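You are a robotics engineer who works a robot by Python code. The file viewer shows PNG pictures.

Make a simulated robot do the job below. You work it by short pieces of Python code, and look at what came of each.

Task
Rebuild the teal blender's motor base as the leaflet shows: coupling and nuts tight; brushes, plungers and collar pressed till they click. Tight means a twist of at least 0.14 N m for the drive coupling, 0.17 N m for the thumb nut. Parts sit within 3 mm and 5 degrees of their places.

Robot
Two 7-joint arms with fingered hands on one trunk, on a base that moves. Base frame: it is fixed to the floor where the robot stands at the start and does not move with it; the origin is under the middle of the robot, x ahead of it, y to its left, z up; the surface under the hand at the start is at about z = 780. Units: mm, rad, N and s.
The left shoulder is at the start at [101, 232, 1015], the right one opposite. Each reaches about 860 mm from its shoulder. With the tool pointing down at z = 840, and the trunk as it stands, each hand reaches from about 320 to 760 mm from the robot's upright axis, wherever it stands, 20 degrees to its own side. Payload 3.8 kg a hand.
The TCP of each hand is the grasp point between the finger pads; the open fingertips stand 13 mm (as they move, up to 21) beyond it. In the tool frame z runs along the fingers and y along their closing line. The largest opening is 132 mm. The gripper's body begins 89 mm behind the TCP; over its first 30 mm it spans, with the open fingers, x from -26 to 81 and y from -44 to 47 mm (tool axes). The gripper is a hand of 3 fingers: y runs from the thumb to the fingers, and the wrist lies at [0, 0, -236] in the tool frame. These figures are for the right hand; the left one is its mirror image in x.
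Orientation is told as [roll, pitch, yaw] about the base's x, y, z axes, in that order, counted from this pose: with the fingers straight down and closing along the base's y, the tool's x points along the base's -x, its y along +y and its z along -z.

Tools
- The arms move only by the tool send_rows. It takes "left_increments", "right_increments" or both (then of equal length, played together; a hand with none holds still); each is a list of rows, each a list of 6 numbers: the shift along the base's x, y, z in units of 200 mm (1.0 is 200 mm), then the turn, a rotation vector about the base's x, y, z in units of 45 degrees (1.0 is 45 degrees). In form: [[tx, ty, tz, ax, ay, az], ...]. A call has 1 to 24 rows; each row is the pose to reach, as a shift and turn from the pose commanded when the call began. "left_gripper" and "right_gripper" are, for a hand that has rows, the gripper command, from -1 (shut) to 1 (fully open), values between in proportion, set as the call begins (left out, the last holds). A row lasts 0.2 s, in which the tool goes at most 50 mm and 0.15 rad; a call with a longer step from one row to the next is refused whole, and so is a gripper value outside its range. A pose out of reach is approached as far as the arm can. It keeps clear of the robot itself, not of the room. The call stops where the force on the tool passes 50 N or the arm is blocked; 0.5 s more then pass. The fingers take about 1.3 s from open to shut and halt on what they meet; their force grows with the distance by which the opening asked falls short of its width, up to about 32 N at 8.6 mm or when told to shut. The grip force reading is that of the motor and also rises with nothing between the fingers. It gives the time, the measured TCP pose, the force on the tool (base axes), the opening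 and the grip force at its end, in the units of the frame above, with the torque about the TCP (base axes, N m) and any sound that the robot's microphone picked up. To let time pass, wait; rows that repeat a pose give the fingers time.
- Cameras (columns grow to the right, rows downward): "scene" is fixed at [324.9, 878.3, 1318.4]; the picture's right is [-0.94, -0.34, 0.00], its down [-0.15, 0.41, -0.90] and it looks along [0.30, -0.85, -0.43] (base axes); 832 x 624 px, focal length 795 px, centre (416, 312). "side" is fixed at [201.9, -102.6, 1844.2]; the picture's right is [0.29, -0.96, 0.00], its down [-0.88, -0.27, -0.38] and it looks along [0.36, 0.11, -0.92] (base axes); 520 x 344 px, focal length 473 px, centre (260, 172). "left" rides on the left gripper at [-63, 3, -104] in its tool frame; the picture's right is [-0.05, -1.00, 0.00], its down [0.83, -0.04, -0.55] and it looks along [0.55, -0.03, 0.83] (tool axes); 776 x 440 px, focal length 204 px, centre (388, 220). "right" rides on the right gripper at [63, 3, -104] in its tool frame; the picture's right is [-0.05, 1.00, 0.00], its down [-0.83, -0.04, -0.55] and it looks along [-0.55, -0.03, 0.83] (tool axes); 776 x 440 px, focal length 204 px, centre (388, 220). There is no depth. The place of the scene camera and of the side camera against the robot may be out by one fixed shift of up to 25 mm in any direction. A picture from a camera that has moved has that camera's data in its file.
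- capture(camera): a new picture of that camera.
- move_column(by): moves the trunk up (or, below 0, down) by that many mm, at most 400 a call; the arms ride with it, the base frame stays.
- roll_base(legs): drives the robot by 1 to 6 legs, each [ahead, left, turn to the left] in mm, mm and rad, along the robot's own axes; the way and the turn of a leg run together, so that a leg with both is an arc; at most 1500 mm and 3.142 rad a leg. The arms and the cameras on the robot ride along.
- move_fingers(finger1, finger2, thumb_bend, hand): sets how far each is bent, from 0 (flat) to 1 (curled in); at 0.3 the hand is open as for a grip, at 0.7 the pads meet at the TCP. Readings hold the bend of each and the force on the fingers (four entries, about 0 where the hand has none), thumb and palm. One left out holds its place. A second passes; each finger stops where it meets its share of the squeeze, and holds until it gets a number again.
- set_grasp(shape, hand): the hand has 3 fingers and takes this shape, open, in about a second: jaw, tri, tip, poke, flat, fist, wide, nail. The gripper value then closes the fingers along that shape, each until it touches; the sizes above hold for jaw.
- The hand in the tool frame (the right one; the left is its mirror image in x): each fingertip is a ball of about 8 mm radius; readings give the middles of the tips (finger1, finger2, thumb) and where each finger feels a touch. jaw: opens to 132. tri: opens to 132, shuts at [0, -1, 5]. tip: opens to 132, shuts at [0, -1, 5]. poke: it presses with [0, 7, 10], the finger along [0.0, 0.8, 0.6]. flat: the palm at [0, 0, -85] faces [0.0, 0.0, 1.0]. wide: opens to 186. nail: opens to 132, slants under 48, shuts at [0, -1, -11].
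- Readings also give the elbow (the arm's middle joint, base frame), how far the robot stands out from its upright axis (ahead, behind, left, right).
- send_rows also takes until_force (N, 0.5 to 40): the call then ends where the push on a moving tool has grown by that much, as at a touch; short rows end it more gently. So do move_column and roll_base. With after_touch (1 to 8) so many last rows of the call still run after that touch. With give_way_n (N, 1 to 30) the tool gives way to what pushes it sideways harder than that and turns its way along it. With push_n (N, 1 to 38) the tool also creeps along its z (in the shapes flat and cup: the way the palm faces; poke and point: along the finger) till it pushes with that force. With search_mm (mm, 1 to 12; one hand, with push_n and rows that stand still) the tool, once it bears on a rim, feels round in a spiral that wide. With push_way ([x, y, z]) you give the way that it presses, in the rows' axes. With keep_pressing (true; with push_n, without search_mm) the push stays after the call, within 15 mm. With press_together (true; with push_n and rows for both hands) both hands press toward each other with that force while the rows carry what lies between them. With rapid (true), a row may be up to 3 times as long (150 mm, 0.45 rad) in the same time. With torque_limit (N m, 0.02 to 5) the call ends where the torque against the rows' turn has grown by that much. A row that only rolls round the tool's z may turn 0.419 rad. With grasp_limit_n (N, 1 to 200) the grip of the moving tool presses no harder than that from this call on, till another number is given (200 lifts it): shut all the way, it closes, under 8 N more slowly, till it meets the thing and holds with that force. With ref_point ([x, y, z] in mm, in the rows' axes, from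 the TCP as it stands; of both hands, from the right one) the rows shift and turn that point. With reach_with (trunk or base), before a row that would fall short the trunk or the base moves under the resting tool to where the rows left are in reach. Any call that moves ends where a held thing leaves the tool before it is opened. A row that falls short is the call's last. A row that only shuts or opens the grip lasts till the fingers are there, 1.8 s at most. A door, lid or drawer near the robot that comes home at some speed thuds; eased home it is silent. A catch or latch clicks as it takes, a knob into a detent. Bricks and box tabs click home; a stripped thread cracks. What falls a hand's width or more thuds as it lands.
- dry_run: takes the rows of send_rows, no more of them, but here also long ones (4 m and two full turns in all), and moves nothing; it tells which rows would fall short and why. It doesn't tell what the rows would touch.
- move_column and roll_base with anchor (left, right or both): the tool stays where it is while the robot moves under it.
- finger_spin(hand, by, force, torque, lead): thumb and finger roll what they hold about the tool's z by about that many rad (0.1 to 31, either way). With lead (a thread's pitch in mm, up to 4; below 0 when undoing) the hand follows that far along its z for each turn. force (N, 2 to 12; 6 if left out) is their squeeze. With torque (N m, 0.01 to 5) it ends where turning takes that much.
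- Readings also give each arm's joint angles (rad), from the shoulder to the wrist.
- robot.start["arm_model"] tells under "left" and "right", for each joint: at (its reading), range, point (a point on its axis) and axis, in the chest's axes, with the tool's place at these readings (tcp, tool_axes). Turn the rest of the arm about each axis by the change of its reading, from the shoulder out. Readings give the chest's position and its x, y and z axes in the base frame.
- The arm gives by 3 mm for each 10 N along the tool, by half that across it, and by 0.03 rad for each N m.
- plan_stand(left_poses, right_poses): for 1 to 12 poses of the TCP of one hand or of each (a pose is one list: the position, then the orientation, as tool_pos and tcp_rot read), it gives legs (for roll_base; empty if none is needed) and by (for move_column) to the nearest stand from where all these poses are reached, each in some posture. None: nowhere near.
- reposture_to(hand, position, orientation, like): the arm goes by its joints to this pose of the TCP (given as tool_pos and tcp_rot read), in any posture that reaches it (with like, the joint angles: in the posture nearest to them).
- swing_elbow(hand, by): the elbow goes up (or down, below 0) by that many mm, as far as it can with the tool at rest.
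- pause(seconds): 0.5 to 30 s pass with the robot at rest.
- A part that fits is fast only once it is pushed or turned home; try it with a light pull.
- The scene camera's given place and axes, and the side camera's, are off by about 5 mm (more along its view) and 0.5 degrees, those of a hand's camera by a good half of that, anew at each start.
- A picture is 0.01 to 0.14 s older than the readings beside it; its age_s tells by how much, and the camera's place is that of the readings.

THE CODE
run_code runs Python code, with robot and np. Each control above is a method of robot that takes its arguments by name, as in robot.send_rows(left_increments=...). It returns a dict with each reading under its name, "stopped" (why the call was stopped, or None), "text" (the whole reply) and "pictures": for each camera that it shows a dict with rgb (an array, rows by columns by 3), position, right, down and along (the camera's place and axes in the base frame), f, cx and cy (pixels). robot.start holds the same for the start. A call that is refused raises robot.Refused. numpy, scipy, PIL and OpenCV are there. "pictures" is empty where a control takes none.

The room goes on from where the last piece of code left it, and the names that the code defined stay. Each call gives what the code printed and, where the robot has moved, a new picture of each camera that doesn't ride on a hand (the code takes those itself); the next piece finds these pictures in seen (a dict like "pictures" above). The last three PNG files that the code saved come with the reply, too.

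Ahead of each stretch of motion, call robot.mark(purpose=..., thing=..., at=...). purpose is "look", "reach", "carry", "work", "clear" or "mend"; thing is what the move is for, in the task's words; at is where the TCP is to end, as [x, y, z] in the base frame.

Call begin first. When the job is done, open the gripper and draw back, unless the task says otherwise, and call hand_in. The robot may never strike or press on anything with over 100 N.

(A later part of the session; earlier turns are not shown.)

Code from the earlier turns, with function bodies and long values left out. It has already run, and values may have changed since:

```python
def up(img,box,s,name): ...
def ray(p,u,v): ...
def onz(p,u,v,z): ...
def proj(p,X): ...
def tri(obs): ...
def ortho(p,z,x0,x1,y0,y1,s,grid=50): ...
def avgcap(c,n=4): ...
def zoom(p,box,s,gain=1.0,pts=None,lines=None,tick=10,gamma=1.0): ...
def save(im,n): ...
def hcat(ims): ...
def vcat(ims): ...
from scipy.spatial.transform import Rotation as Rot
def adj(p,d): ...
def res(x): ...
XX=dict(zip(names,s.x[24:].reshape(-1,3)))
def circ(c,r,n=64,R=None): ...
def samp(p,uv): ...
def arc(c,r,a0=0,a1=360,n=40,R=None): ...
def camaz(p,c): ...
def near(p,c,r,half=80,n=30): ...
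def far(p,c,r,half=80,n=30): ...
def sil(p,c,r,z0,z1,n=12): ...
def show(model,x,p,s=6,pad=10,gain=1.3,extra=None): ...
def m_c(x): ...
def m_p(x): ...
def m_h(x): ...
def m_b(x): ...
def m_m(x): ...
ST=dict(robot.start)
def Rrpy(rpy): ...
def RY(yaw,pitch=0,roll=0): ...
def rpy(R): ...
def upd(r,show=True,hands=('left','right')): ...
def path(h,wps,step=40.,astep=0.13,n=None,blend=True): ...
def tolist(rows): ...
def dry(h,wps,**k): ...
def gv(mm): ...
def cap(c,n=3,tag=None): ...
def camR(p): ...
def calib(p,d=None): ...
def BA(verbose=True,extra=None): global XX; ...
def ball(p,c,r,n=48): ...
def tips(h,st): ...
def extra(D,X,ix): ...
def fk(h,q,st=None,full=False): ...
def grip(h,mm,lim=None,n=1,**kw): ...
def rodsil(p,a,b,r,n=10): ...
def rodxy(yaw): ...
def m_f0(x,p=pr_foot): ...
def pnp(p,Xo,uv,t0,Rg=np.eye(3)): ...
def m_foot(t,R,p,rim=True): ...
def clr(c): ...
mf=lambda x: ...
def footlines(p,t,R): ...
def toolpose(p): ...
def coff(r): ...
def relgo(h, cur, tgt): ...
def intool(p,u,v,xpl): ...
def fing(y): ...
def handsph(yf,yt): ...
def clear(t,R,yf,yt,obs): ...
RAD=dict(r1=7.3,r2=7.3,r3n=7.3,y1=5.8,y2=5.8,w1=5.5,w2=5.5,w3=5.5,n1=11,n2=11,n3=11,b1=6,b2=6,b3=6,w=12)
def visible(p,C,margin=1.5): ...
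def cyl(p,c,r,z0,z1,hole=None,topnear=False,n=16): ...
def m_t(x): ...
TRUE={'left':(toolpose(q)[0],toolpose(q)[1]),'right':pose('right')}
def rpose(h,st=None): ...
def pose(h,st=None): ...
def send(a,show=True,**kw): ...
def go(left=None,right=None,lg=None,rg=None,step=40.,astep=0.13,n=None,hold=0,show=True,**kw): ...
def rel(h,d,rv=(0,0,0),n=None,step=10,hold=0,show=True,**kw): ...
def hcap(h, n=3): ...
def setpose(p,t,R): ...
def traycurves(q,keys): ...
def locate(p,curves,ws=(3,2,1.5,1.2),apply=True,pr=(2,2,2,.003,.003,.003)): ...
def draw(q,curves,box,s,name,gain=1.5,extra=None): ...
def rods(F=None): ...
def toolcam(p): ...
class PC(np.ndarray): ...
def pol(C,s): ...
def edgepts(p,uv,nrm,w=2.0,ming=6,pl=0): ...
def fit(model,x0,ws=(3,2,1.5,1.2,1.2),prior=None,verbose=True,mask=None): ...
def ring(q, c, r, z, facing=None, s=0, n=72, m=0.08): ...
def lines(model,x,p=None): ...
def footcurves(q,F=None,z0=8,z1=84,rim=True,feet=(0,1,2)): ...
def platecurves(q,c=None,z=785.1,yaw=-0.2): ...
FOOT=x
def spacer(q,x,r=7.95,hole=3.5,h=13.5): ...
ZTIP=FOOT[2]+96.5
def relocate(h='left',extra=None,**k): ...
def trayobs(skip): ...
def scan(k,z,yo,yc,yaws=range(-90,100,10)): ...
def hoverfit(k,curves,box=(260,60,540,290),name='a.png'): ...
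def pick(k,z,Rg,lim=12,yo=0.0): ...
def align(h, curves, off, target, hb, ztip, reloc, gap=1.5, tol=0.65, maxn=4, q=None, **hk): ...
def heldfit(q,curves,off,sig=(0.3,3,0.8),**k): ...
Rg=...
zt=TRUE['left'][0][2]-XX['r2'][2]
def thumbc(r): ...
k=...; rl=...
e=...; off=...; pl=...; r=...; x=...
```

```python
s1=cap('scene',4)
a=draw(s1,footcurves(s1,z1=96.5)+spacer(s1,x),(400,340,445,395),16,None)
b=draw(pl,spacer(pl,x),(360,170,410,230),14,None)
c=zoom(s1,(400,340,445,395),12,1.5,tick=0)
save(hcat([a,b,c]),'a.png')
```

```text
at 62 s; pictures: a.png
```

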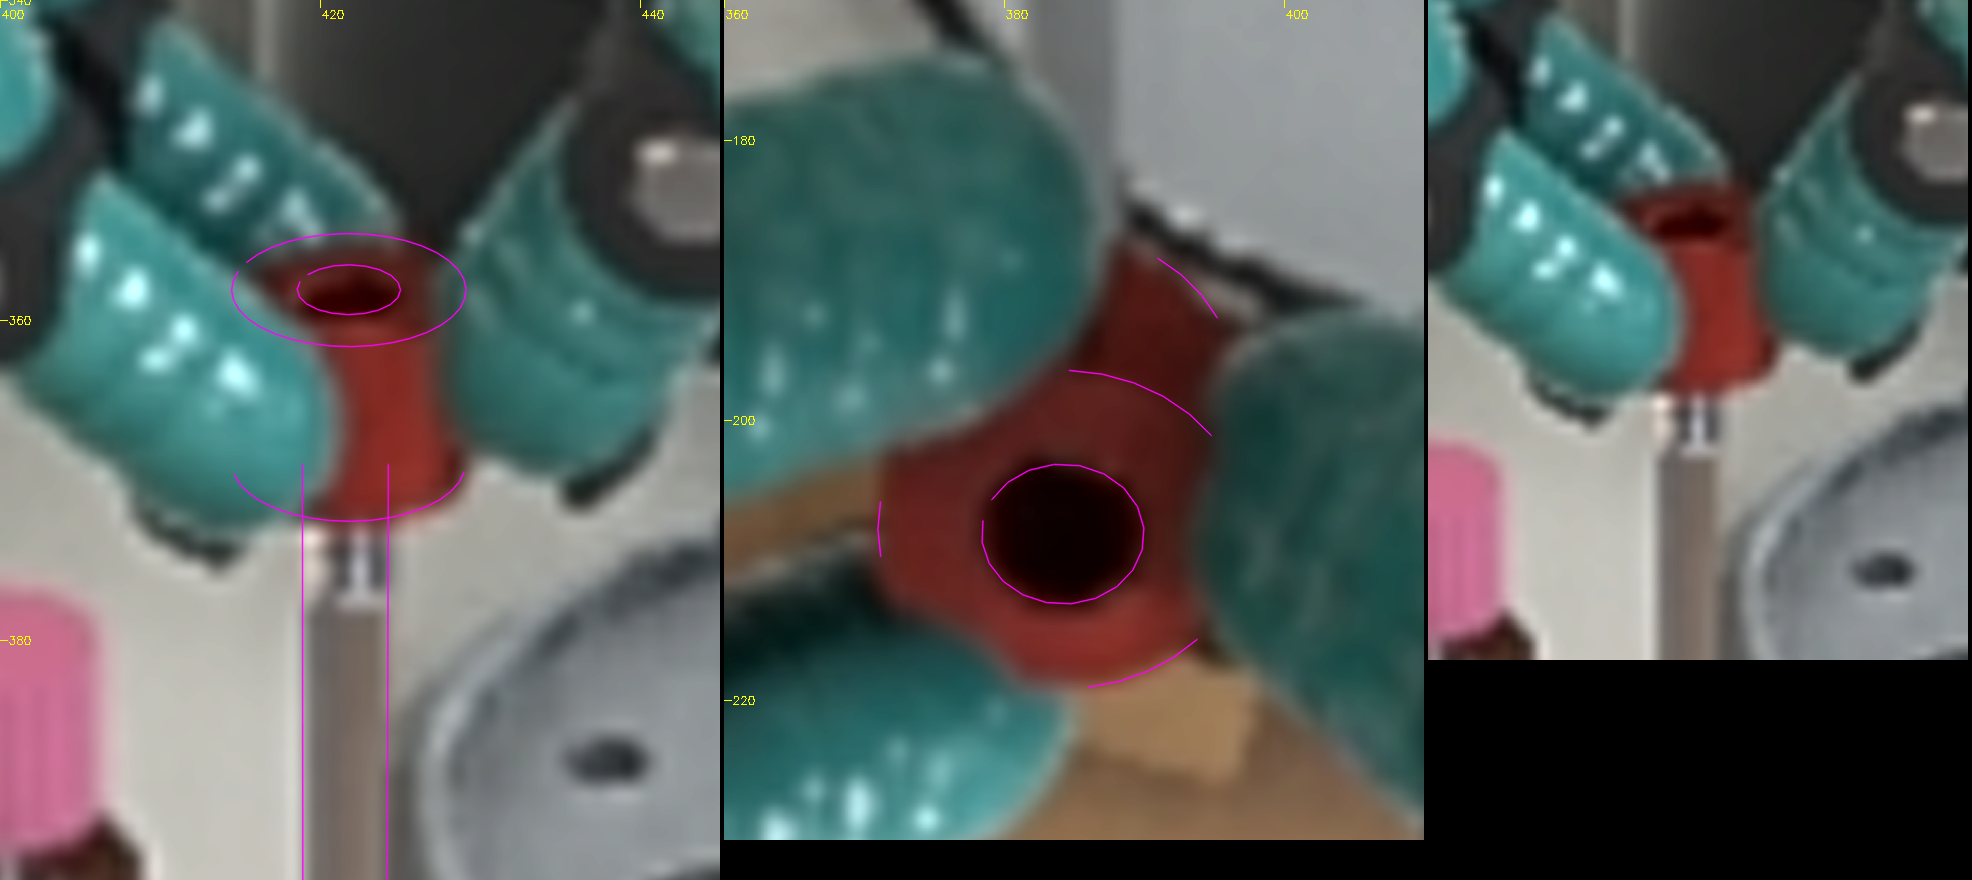

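```python
def tilted(q,curves,x):
    # x: top centre (3) and tilt rotvec (2); curves built upright about the origin
    R=Rot.from_rotvec([x[3],x[4],0]).as_matrix(); loc=dict(position=R.T@(q['position']-x[:3])); o=[]
    for C in curves(loc,np.zeros(3)):
        D=pol(np.asarray(C)@R.T+x[:3],getattr(C,'pol',0)); D.ok=getattr(C,'ok',np.ones(len(C),bool)); o.append(D)
    return o
def redmask(p,C,uv):
    # keep points that lie next to red and not next to teal
    o=np.array([[a,b] for a in(-1.5,0,1.5) for b in(-1.5,0,1.5)]); c=samp(p,uv[:,None,:]+o)
    return ((c[...,0]-c[...,1]).max(1)>15)&((c[...,1]-c[...,0]).max(1)<8)
m=lambda x:[(q,C) for q in(pl,s1) for C in tilted(q,lambda q,x:spacer(q,x),x)]
xt=fit(m,np.r_[x,0,0],mask=redmask,ws=(1.5,1.2,1,1,1),prior=[1,1,1,.2,.2]); R=Rot.from_rotvec([xt[3],xt[4],0]).as_matrix()
print(np.degrees(xt[3:]),'bottom',xt[:3]-13.5*R[:,2],k,ZTIP)
save(hcat([draw(s1,tilted(s1,spacer,xt),(400,340,445,395),16,None),draw(pl,tilted(pl,spacer,xt),(360,170,410,230),14,None)]),'a.png')
```

```text
fit [574.76 160.56 908.33   0.03   0.03] n 61 medres 0.14
[1.76 1.71] bottom [574.35 160.97 894.84] [574.75 160.95] 895.6503019210124
at 62 s; pictures: a.png
```

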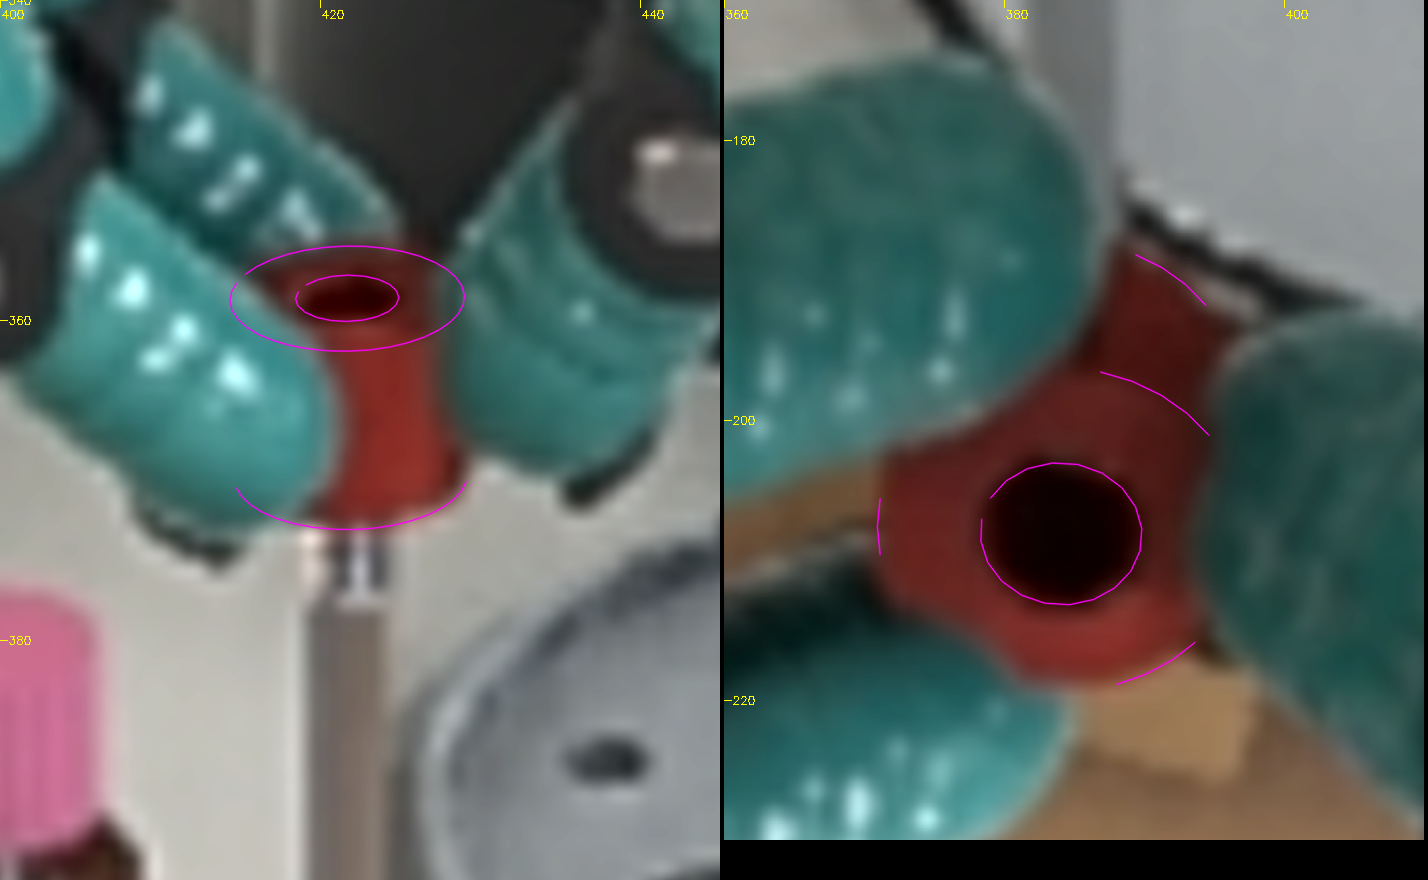

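```python
r=rel('left',[0.4,0.3,-14],step=2,until_force=5)
pl=rl(); x,off=heldfit(pl,spacer,off); e=k-x[:2]; print('err',e)
s1=cap('scene',4)
save(hcat([draw(s1,footcurves(s1,z1=96.5)+spacer(s1,x),(400,340,445,395),16,None),draw(pl,spacer(pl,x),(360,170,410,230),14,None)]),'a.png')
```

```text
t 63.9 stopped: None
   left_touch [[-7.5, 7.1, 4.7], [7.7, 6.4, 3.6], [0.0, -3.9, 4.8]]
   left joints allow a turn about the tool's z of [0.873, -5.061]
   left [572.4, 158.6, 895.7] [ -0.4    0.29 -80.33] F [0.3, 0.5, -0.1] M [0.0, -0.02, 0.01] gap 6.2 gf 12.0 ff [6.3, 8.0, 0.0, 0.0, 11.2, 0.0]
   est left [572.2  159.57 895.32] [ -0.22   0.21 -80.35]
   locate shift [-0.49 -0.36  0.21] [ 0.03 -0.1  -0.02] -> tool [571.92 159.27 895.54] [ -0.12   0.23 -80.37]
fit [ 0.39  3.09 -0.21] n 34 medres 0.36
   in tool [ 0.39  3.09 -0.21]
err [-0.16  0.77]
at 64 s; pictures: scene, side, a.png
```

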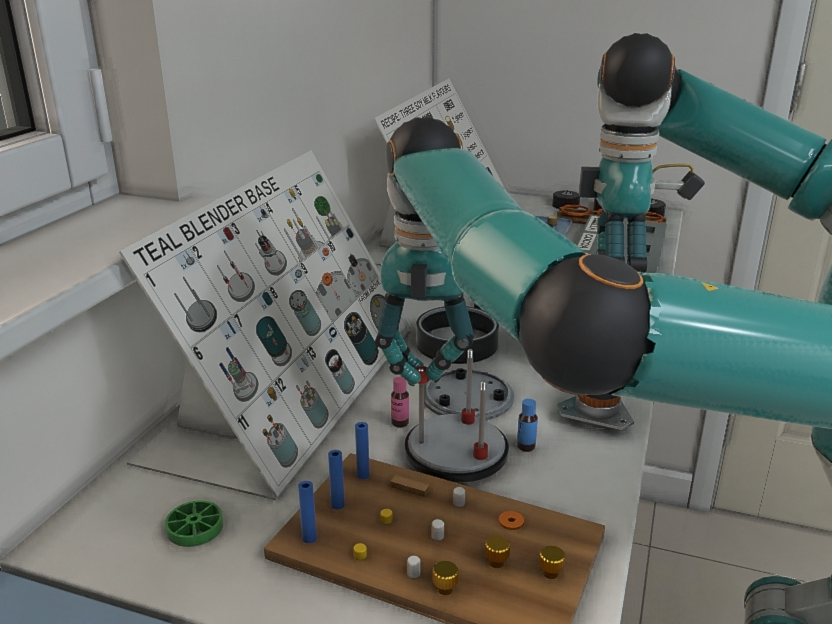

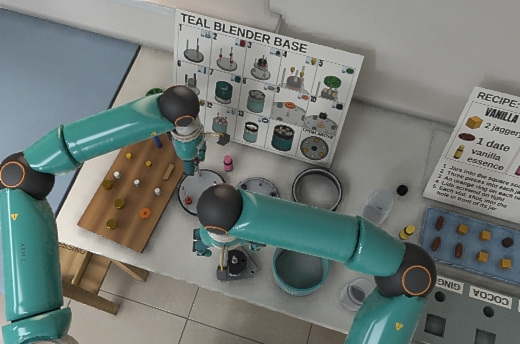

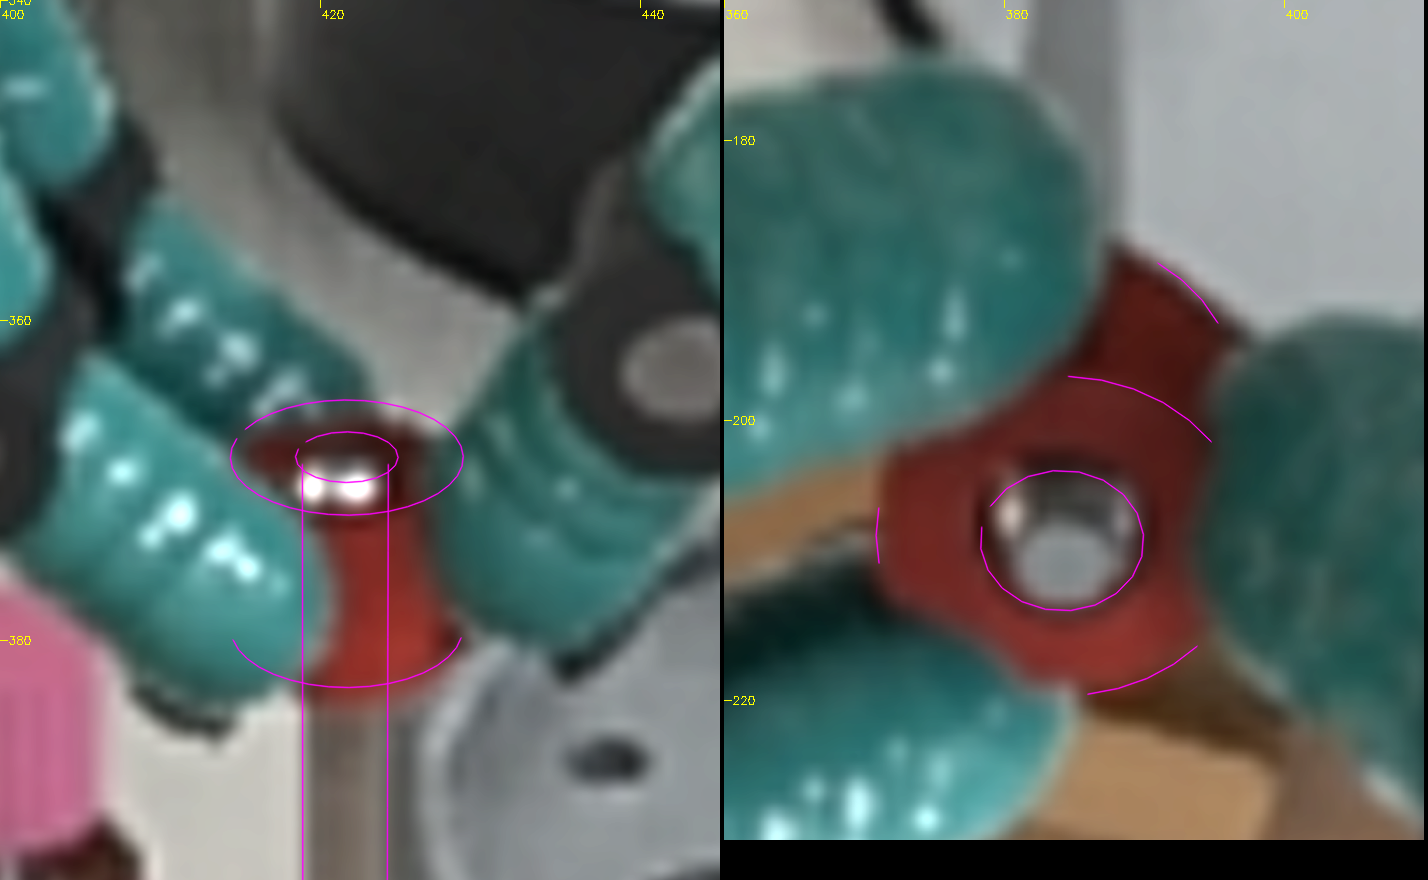

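```python
r=rel('left',[-0.1,0.4,816.5-TRUE['left'][0][2]],step=5,until_force=4)
if r['stopped'] is None or TRUE['left'][0][2]<820:
    robot.mark(purpose='clear',thing='red spacer',at=[572,160,920])
    r=grip('left',22)
c=FOOT[:2]; ZC=853.4
rodobs={f'rod{i}':(np.r_[k,ZTIP],3) for i,k in enumerate(rods())}
for yaw in np.arange(8,34,2):
    Rg=RY(yaw); tg=np.r_[c,ZC]-Rg@np.array([0,1,0])
    print(yaw,clear(tg,Rg,32,32,rodobs),clear(tg,Rg,38,38,rodobs))
for az in (116.9,-63.1):
    b=c+18.15*np.array([np.cos(np.radians(az)),np.sin(np.radians(az))])
    ob=dict(rodobs,sh=(np.r_[c,ZC+12],6),shaft=(np.r_[c,ZC+44],3),ob=(np.r_[2*c-b,ZC+10],6))
    print('brush',az,b)
    for yaw in range(-180,180,6):
        Rg=RY(yaw); tg=np.r_[b,ZC+14.5]-Rg@np.array([0,3.5,0]); a=clear(tg,Rg,8.5,8.5,ob); a2=clear(tg,Rg,14,14,ob)
        if list(a.values())[0]>-0.5: print('   ',yaw,a,a2)
scan('y1',807.5,17,(8.5,8.5));scan('y2',807.5,17,(8.5,8.5))
```

```text
t 67.5 stopped: None
   left_touch [[-7.1, 6.8, 3.6], [8.4, 7.4, 3.9], [0.4, -4.3, 4.1]]
   left joints allow a turn about the tool's z of [0.873, -5.061]
   left [572.0, 159.7, 815.1] [ -0.4    0.29 -80.33] F [-0.8, -0.7, 0.7] M [-0.02, 0.02, 0.02] gap 6.2 gf 11.6 ff [6.7, 8.4, 0.0, 0.1, 11.1, 0.0]
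   est left [571.85 159.67 816.32] [ -0.16   0.24 -80.37]
t 68.6 stopped: None
   left_mean force [-0.4, 0.03, 0.06]
   right_mean force [-0.04, 0.23, 0.08]
   left joints allow a turn about the tool's z of [0.873, -5.061]
   left [572.0, 159.7, 815.2] [ -0.4    0.29 -80.33] F [-0.1, -0.1, 1.0] M [0.0, 0.0, 0.02] gap 21.9 gf 0.0 ff [0.0, 0.0, 0.0, 0.0, 0.0, 0.1]
   tips [[-11.1, 18.5, 5.1], [11.2, 18.8, 5.3], [0.0, -20.3, 4.5]] [0.64, 0.64, 0.64]
8 {'rod2': -4.2, 'rod1': 8.3, 'rod0': 21.0} {'rod2': -3.5, 'rod1': 10.4, 'rod0': 24.7}
10 {'rod2': -2.8, 'rod1': 7.1, 'rod0': 22.2} {'rod2': -2.0, 'rod1': 9.1, 'rod0': 25.9}
12 {'rod2': -1.4, 'rod1': 6.0, 'rod0': 23.3} {'rod2': -0.6, 'rod1': 7.7, 'rod0': 27.2}
14 {'rod2': 0.0, 'rod1': 4.9, 'rod0': 24.4} {'rod2': 0.8, 'rod1': 6.4, 'rod0': 28.4}
16 {'rod2': 1.4, 'rod1': 3.7, 'rod0': 25.5} {'rod2': 2.2, 'rod1': 5.0, 'rod0': 29.6}
18 {'rod1': 2.5, 'rod2': 2.8, 'rod0': 26.6} {'rod2': 3.6, 'rod1': 3.7, 'rod0': 30.8}
20 {'rod1': 1.2, 'rod2': 4.2, 'rod0': 27.7} {'rod1': 2.3, 'rod2': 5.0, 'rod0': 32.0}
22 {'rod1': -0.0, 'rod2': 5.6, 'rod0': 28.8} {'rod1': 0.9, 'rod2': 6.4, 'rod0': 33.1}
24 {'rod1': -1.3, 'rod2': 7.0, 'rod0': 29.8} {'rod1': -0.4, 'rod2': 7.8, 'rod0': 34.3}
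26 {'rod1': -2.6, 'rod2': 8.3, 'rod0': 30.9} {'rod1': -1.8, 'rod2': 9.1, 'rod0': 35.4}
28 {'rod1': -3.9, 'rod2': 9.6, 'rod0': 31.9} {'rod1': -3.1, 'rod2': 10.5, 'rod0': 36.5}
30 {'rod1': -5.3, 'rod2': 10.9, 'rod0': 33.0} {'rod1': -4.5, 'rod2': 11.8, 'rod0': 37.7}
32 {'rod1': -6.6, 'rod2': 12.2, 'rod0': 34.0} {'rod1': -5.8, 'rod2': 13.1, 'rod0': 38.7}
brush 116.9 [530.08 158.6 ]
    -36 {'sh': -0.1, 'shaft': 2.9, 'rod1': 8.9} {'sh': 4.6, 'shaft': 7.6, 'rod0': 9.8}
    -30 {'sh': 1.3, 'shaft': 4.3, 'rod1': 7.7} {'sh': 3.0, 'shaft': 6.0, 'rod1': 11.8}
    -24 {'sh': 0.1, 'shaft': 3.1, 'rod1': 6.5} {'sh': 1.3, 'shaft': 4.3, 'rod1': 10.1}
brush -63.1 [546.5  126.23]
    -102 {'sh': 0.1, 'shaft': 3.1, 'rod2': 6.5} {'sh': 1.4, 'shaft': 4.4, 'rod2': 10.1}
    -96 {'sh': 1.2, 'shaft': 4.2, 'rod2': 7.7} {'sh': 3.0, 'shaft': 6.0, 'rod2': 11.8}
    -90 {'sh': -0.1, 'shaft': 2.9, 'rod2': 8.9} {'sh': 4.7, 'shaft': 7.7, 'rod0': 9.8}
y1 -90 ('b2', -5.8) ('b2', -2.4) | y1 -80 ('b2', -8.9) ('b2', -5.2) | y1 -70 ('b2', -4.9) ('b2', -3.0) | y1 -60 ('b2', 2.3) ('b2', 2.8) | y1 -50 ('b2', 10.1) ('b2', 9.7) | y1 -40 ('b3', 13.5) ('b2', 16.8) | y1 -30 ('b3', 13.9) ('b3', 17.3) | y1 -20 ('y2', 14.6) ('y2', 18.4) | y1 -10 ('y2', 16.7) ('y2', 20.4) | y1 0 ('y2', 16.4) ('y2', 20.2) | y1 10 ('y2', 14.5) ('y2', 18.2) | y1 20 ('y2', 14.1) ('y2', 17.5) | y1 30 ('y2', 15.2) ('y2', 18.0) | y1 40 ('b1', 14.8) ('w2', 18.2) | y1 50 ('w2', 13.1) ('b2', 13.7) | y1 60 ('b2', 5.6) ('b2', 6.8) | y1 70 ('b2', -1.6) ('b2', 0.7) | y1 80 ('b2', -6.7) ('b2', -3.1) | y1 90 ('b2', -6.3) ('b2', -2.8) | 
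y2 -90 ('b3', -5.9) ('b3', -2.6) | y2 -80 ('b3', -8.9) ('b3', -5.3) | y2 -70 ('b3', -4.8) ('b3', -2.9) | y2 -60 ('b3', 2.4) ('b3', 2.9) | y2 -50 ('b3', 10.2) ('b3', 9.8) | y2 -40 ('b3', 17.6) ('b3', 16.9) | y2 -30 ('y1', 20.1) ('b3', 22.6) | y2 -20 ('y1', 17.4) ('y1', 20.9) | y2 -10 ('y1', 16.1) ('y1', 19.9) | y2 0 ('y1', 16.1) ('y1', 19.9) | y2 10 ('y1', 17.7) ('y1', 21.1) | y2 20 ('y1', 20.4) ('y1', 23.2) | y2 30 ('b2', 16.7) ('b2', 20.3) | y2 40 ('b2', 15.2) ('w3', 18.0) | y2 50 ('w3', 12.9) ('b3', 13.5) | y2 60 ('b3', 5.4) ('b3', 6.6) | y2 70 ('b3', -1.8) ('b3', 0.6) | y2 80 ('b3', -6.8) ('b3', -3.2) | y2 90 ('b3', -6.3) ('b3', -2.8) |
at 69 s; pictures: scene, side
```

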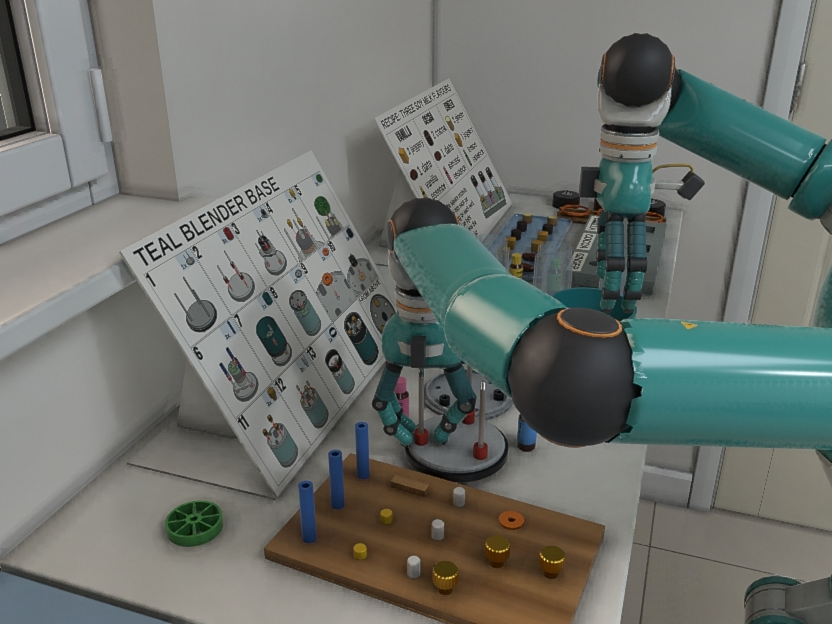

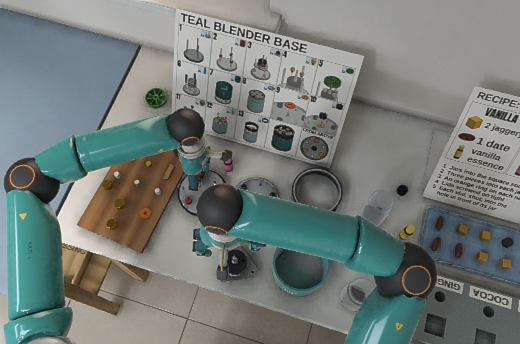

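```python
MOT=np.array([395.1,11.16,832.0,24.5])
def motorcurves(q,M,plate=True,holes=(0,1,2)):
    c=M[:2]; z=M[2]; o=[ring(q,c,26.6,z,False,1),ring(q,c,26.6,z-10,True,0)]
    for s in (90,-90):
        a=np.radians(M[3]+s); o.append(ring(q,c+18.15*np.array([np.cos(a),np.sin(a)]),3.5,z,None,1,14))
    if plate:
        for i in holes: o.append(ring(q,rodxy(M[3])[i]+c,3.6,z-36.7,None,0,14))
    return o
robot.mark(purpose='reach',thing='motor',at=[395,10,832])
RL=RY(-31); t=TRUE['left'][0]; tg=np.array([*XX['y1'][:2],826])-RL@np.array([0.3,3.5,0])
RM=RY(15.3); tm=np.array([*MOT[:2],862])-RM@np.array([0,1,0])
r=go(left=[([t[0],t[1],918],None),([570,200,928],RY(-70)),([tg[0],tg[1]-10,900],RY(-35)),([tg[0],tg[1],865],RL),(tg,RL)],right=[(tm+[0,0,50],RM),(tm,RM)],step=35,astep=0.12)
pl,mv=hoverfit('y1',None,name='b.png')
FZ=dict(z0=16,feet=())
pr=locate(hcap('right'),lambda q:platecurves(q)+footcurves(q,**FZ)+[ring(q,[429,-126.8],59.6,869,False,0)][:0],ws=(4,3,2,1.5))
x=fit(lambda x:[(pr,C) for C in motorcurves(pr,x)],MOT,prior=[3,3,0.5,3])
draw(pr,motorcurves(pr,x)+platecurves(pr)+footcurves(pr,**FZ),(250,90,560,360),5,'a.png')
```

```text
t 71.9 stopped: None
   left joints allow a turn about the tool's z of [1.571, -4.363]
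   right joints allow a turn about the tool's z of [3.491, -2.793]
   left [564.2, 288.8, 825.3] [ -0.11  -0.11 -30.88] F [-0.5, 0.7, -0.4] M [0.0, 0.01, 0.01] gap 22.4 gf 0.1 ff [0.0, 0.0, 0.0, 0.1, 0.0, 0.0]
   right [393.8, 9.0, 861.0] [-0.11 -0.11 15.36] F [-0.4, 0.9, 0.2] M [0.0, 0.0, 0.01] gap 72.4 gf 0.1 ff [0.0, 0.0, 0.0, 0.0, 0.0, 0.0]
   est left [565.09 288.9  825.73] [ -0.04  -0.04 -30.96]
   est right [395.09   9.99 861.83] [-0.02 -0.02 15.31]
   locate shift [-0.92  0.72 -0.28] [-0.09 -0.07  0.01] -> tool [564.3  289.45 825.36] [ -0.08  -0.15 -30.94]
fit [567.01 292.19] n 40 medres 0.15
   moved by [-0.18  0.07]
   locate shift [ 0.73  0.34 -1.23] [-0.33  0.07  0.5 ] -> tool [395.59  10.24 860.45] [-0.32  0.14 15.81]
fit [395.83  11.09 831.74  25.32] n 118 medres 0.21
at 72 s; pictures: scene, side, b.png, a.png
```

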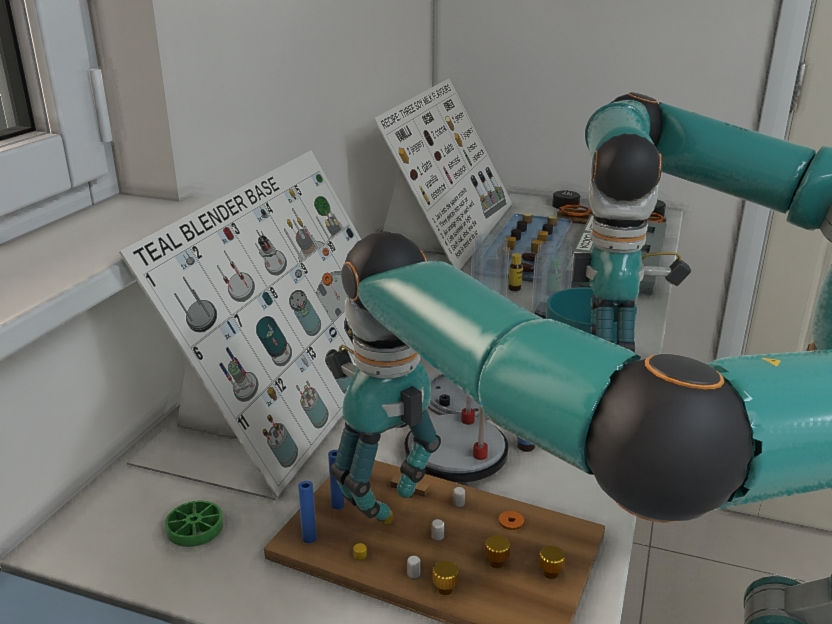

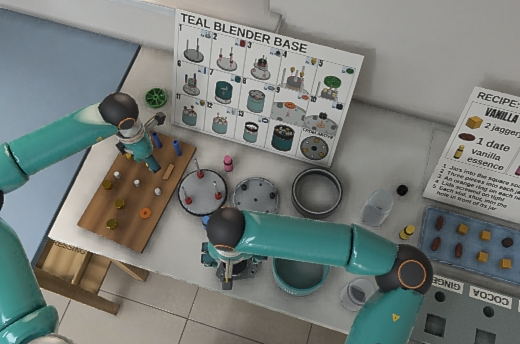

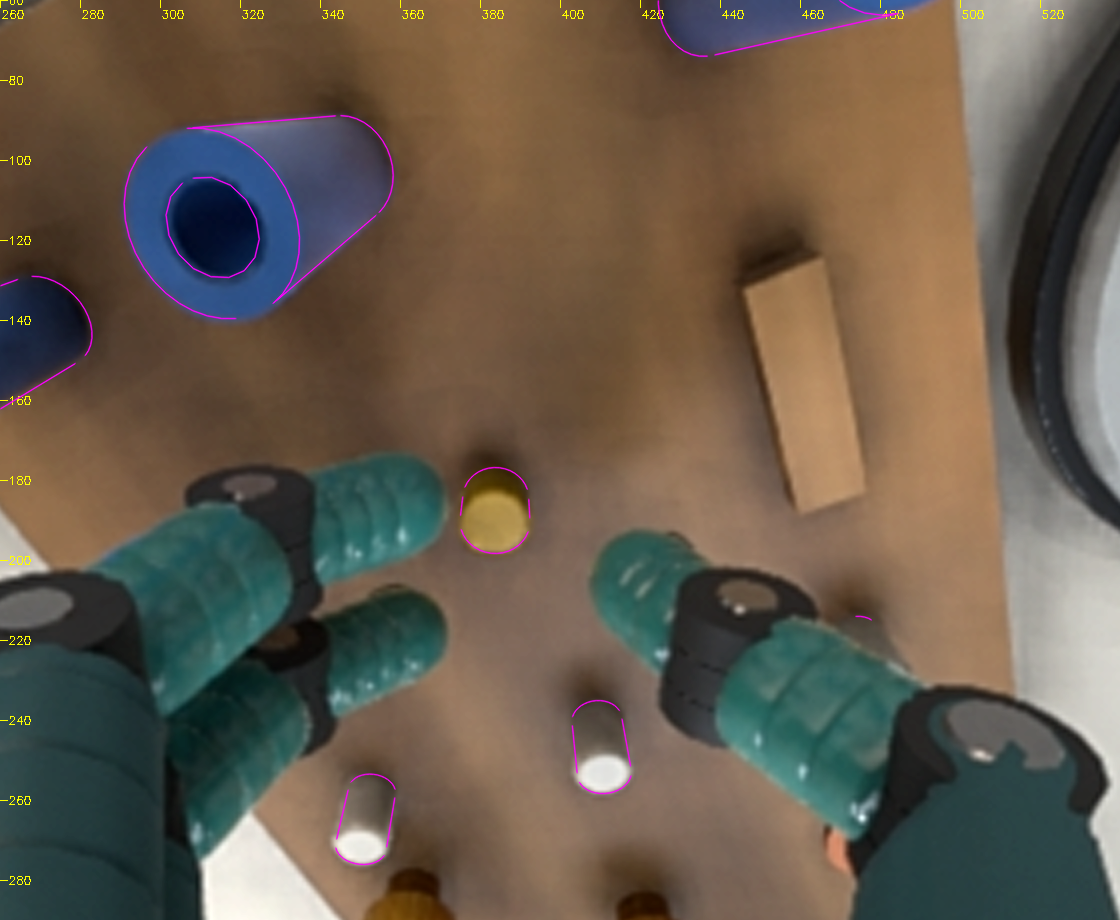

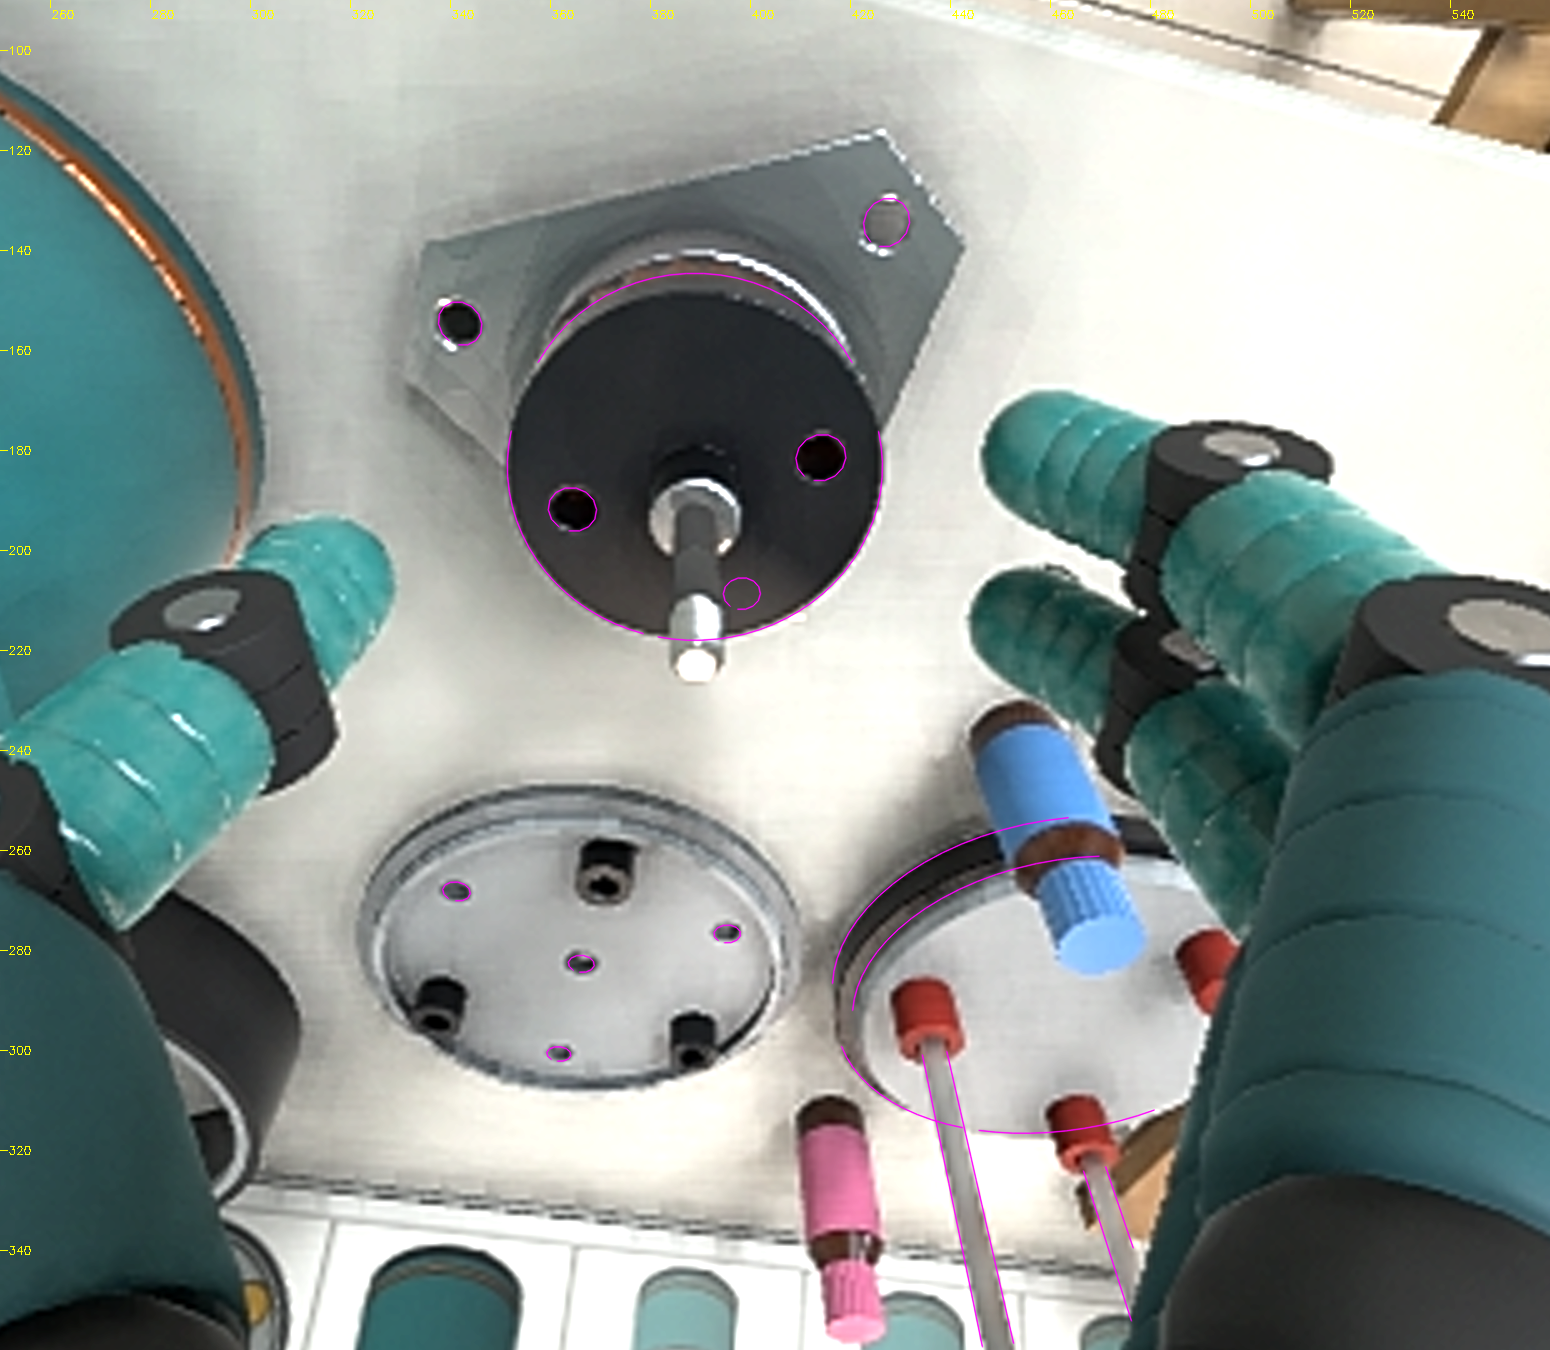

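```python
MOT=np.array([395.83,11.09,831.8,25.3])
def motorcurves(q,M,plate=True,holes=(1,2)):
    c=M[:2]; z=M[2]; o=[ring(q,c,26.6,z,False,1)]
    for s in (90,-90):
        a=np.radians(M[3]+s); o.append(ring(q,c+18.15*np.array([np.cos(a),np.sin(a)]),3.5,z,None,1,14))
    if plate:
        for i in holes: o.append(ring(q,rodxy(M[3])[i]+c,3.6,z-36.7,None,0,14))
    return o
RM=RY(MOT[3]-9.2); tm=np.array([*MOT[:2],831])-RM@np.array([0,1,0])
tg=np.array([*XX['y1'][:2],807.9])-RL@np.array([0.3,3.5,0])
r=go(left=[(tg,RL)],right=[(tm,RM)],step=10)
r=grip('right',0,lim=200)
r=grip('left',0,lim=14)
pl=locate(hcap('left'),lambda q:traycurves(q,[j for j in RAD if j!='y1']))
draw(pl,traycurves(pl,RAD),(340,160,440,240),10,'b.png')
pr=locate(hcap('right'),lambda q:platecurves(q)+footcurves(q,**FZ),ws=(4,3,2,1.5))
x=fit(lambda x:[(pr,C) for C in motorcurves(pr,x)],MOT,prior=[3,3,0.5,3])
draw(pr,motorcurves(pr,x)+platecurves(pr)+footcurves(pr,**FZ),(250,90,560,360),5,'a.png',gain=1.1)
```

```text
t 73.2 stopped: None
   left joints allow a turn about the tool's z of [1.571, -4.363]
   right joints allow a turn about the tool's z of [3.142, -2.793]
   left [566.1, 288.5, 809.0] [ -0.23  -0.11 -31.  ] F [0.3, 1.0, 0.8] M [0.0, -0.01, -0.04] gap 22.5 gf 0.0 ff [0.1, 0.0, 0.0, 0.0, 0.2, 0.1]
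   right [394.3, 10.1, 830.5] [ 0.46 -0.06 15.87] F [0.1, 0.9, -0.6] M [-0.03, 0.01, 0.01] gap 72.4 gf 0.0 ff [0.0, 0.0, 0.0, 0.1, 0.0, 0.0]
   est left [565.48 289.02 807.93] [ -0.01  -0.   -31.  ]
   est right [396.02  10.13 830.97] [ 0.02 -0.   16.09]
t 74.9 stopped: None
   left_mean force [-0.01, 0.04, -0.2]
   right_mean force [0.01, -0.32, -0.04]
   right_touch [[8.7, 26.3, 5.2], [-9.8, 26.8, 5.8], [-1.0, -24.6, 4.4]]
   right joints allow a turn about the tool's z of [3.142, -2.793]
   right [394.4, 9.7, 830.1] [ 0.46 -0.06 15.87] F [-0.1, -0.7, 0.2] M [0.05, 0.02, -0.03] gap 45.4 gf 32.2 ff [15.1, 16.0, 0.0, 0.0, 31.0, 0.0]
   tips [[11.5, 31.2, 4.8], [-12.0, 30.9, 5.3], [-0.8, -31.6, 4.6]] [0.56, 0.56, 0.56]
t 76.2 stopped: None
   left_mean force [0.02, 0.04, 0.42]
   left_touch [[-8.0, 5.3, 10.0], None, [0.4, -3.4, 6.9]]
   right_mean force [-0.16, -1.23, 0.31]
   right_touch [[9.1, 26.1, 4.9], [-11.1, 27.0, 5.3], [-1.2, -24.7, 3.6]]
   left joints allow a turn about the tool's z of [1.571, -4.363]
   left [566.3, 288.4, 809.3] [ -0.23  -0.11 -31.  ] F [-0.2, -0.4, 1.4] M [0.01, -0.01, 0.0] gap 3.3 gf 7.0 ff [2.3, 0.2, 0.0, 0.1, 1.0, 0.1]
   tips [[-12.3, 7.1, 6.4], [11.4, 10.9, 5.2], [0.2, -10.8, 3.5]] [0.7, 0.68, 0.69]
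   locate shift [1.04 0.39 0.75] [-0.15 -0.13  0.02] -> tool [566.75 289.12 808.5 ] [ -0.06  -0.19 -30.97]
   locate shift [-0.08  0.83  0.13] [-0.18  0.2   0.05] -> tool [395.57  10.68 830.86] [-0.09  0.23 16.14]
fit [396.01  11.95 831.61  26.3 ] n 86 medres 0.22
at 76 s; pictures: scene, side, b.png, a.png
```

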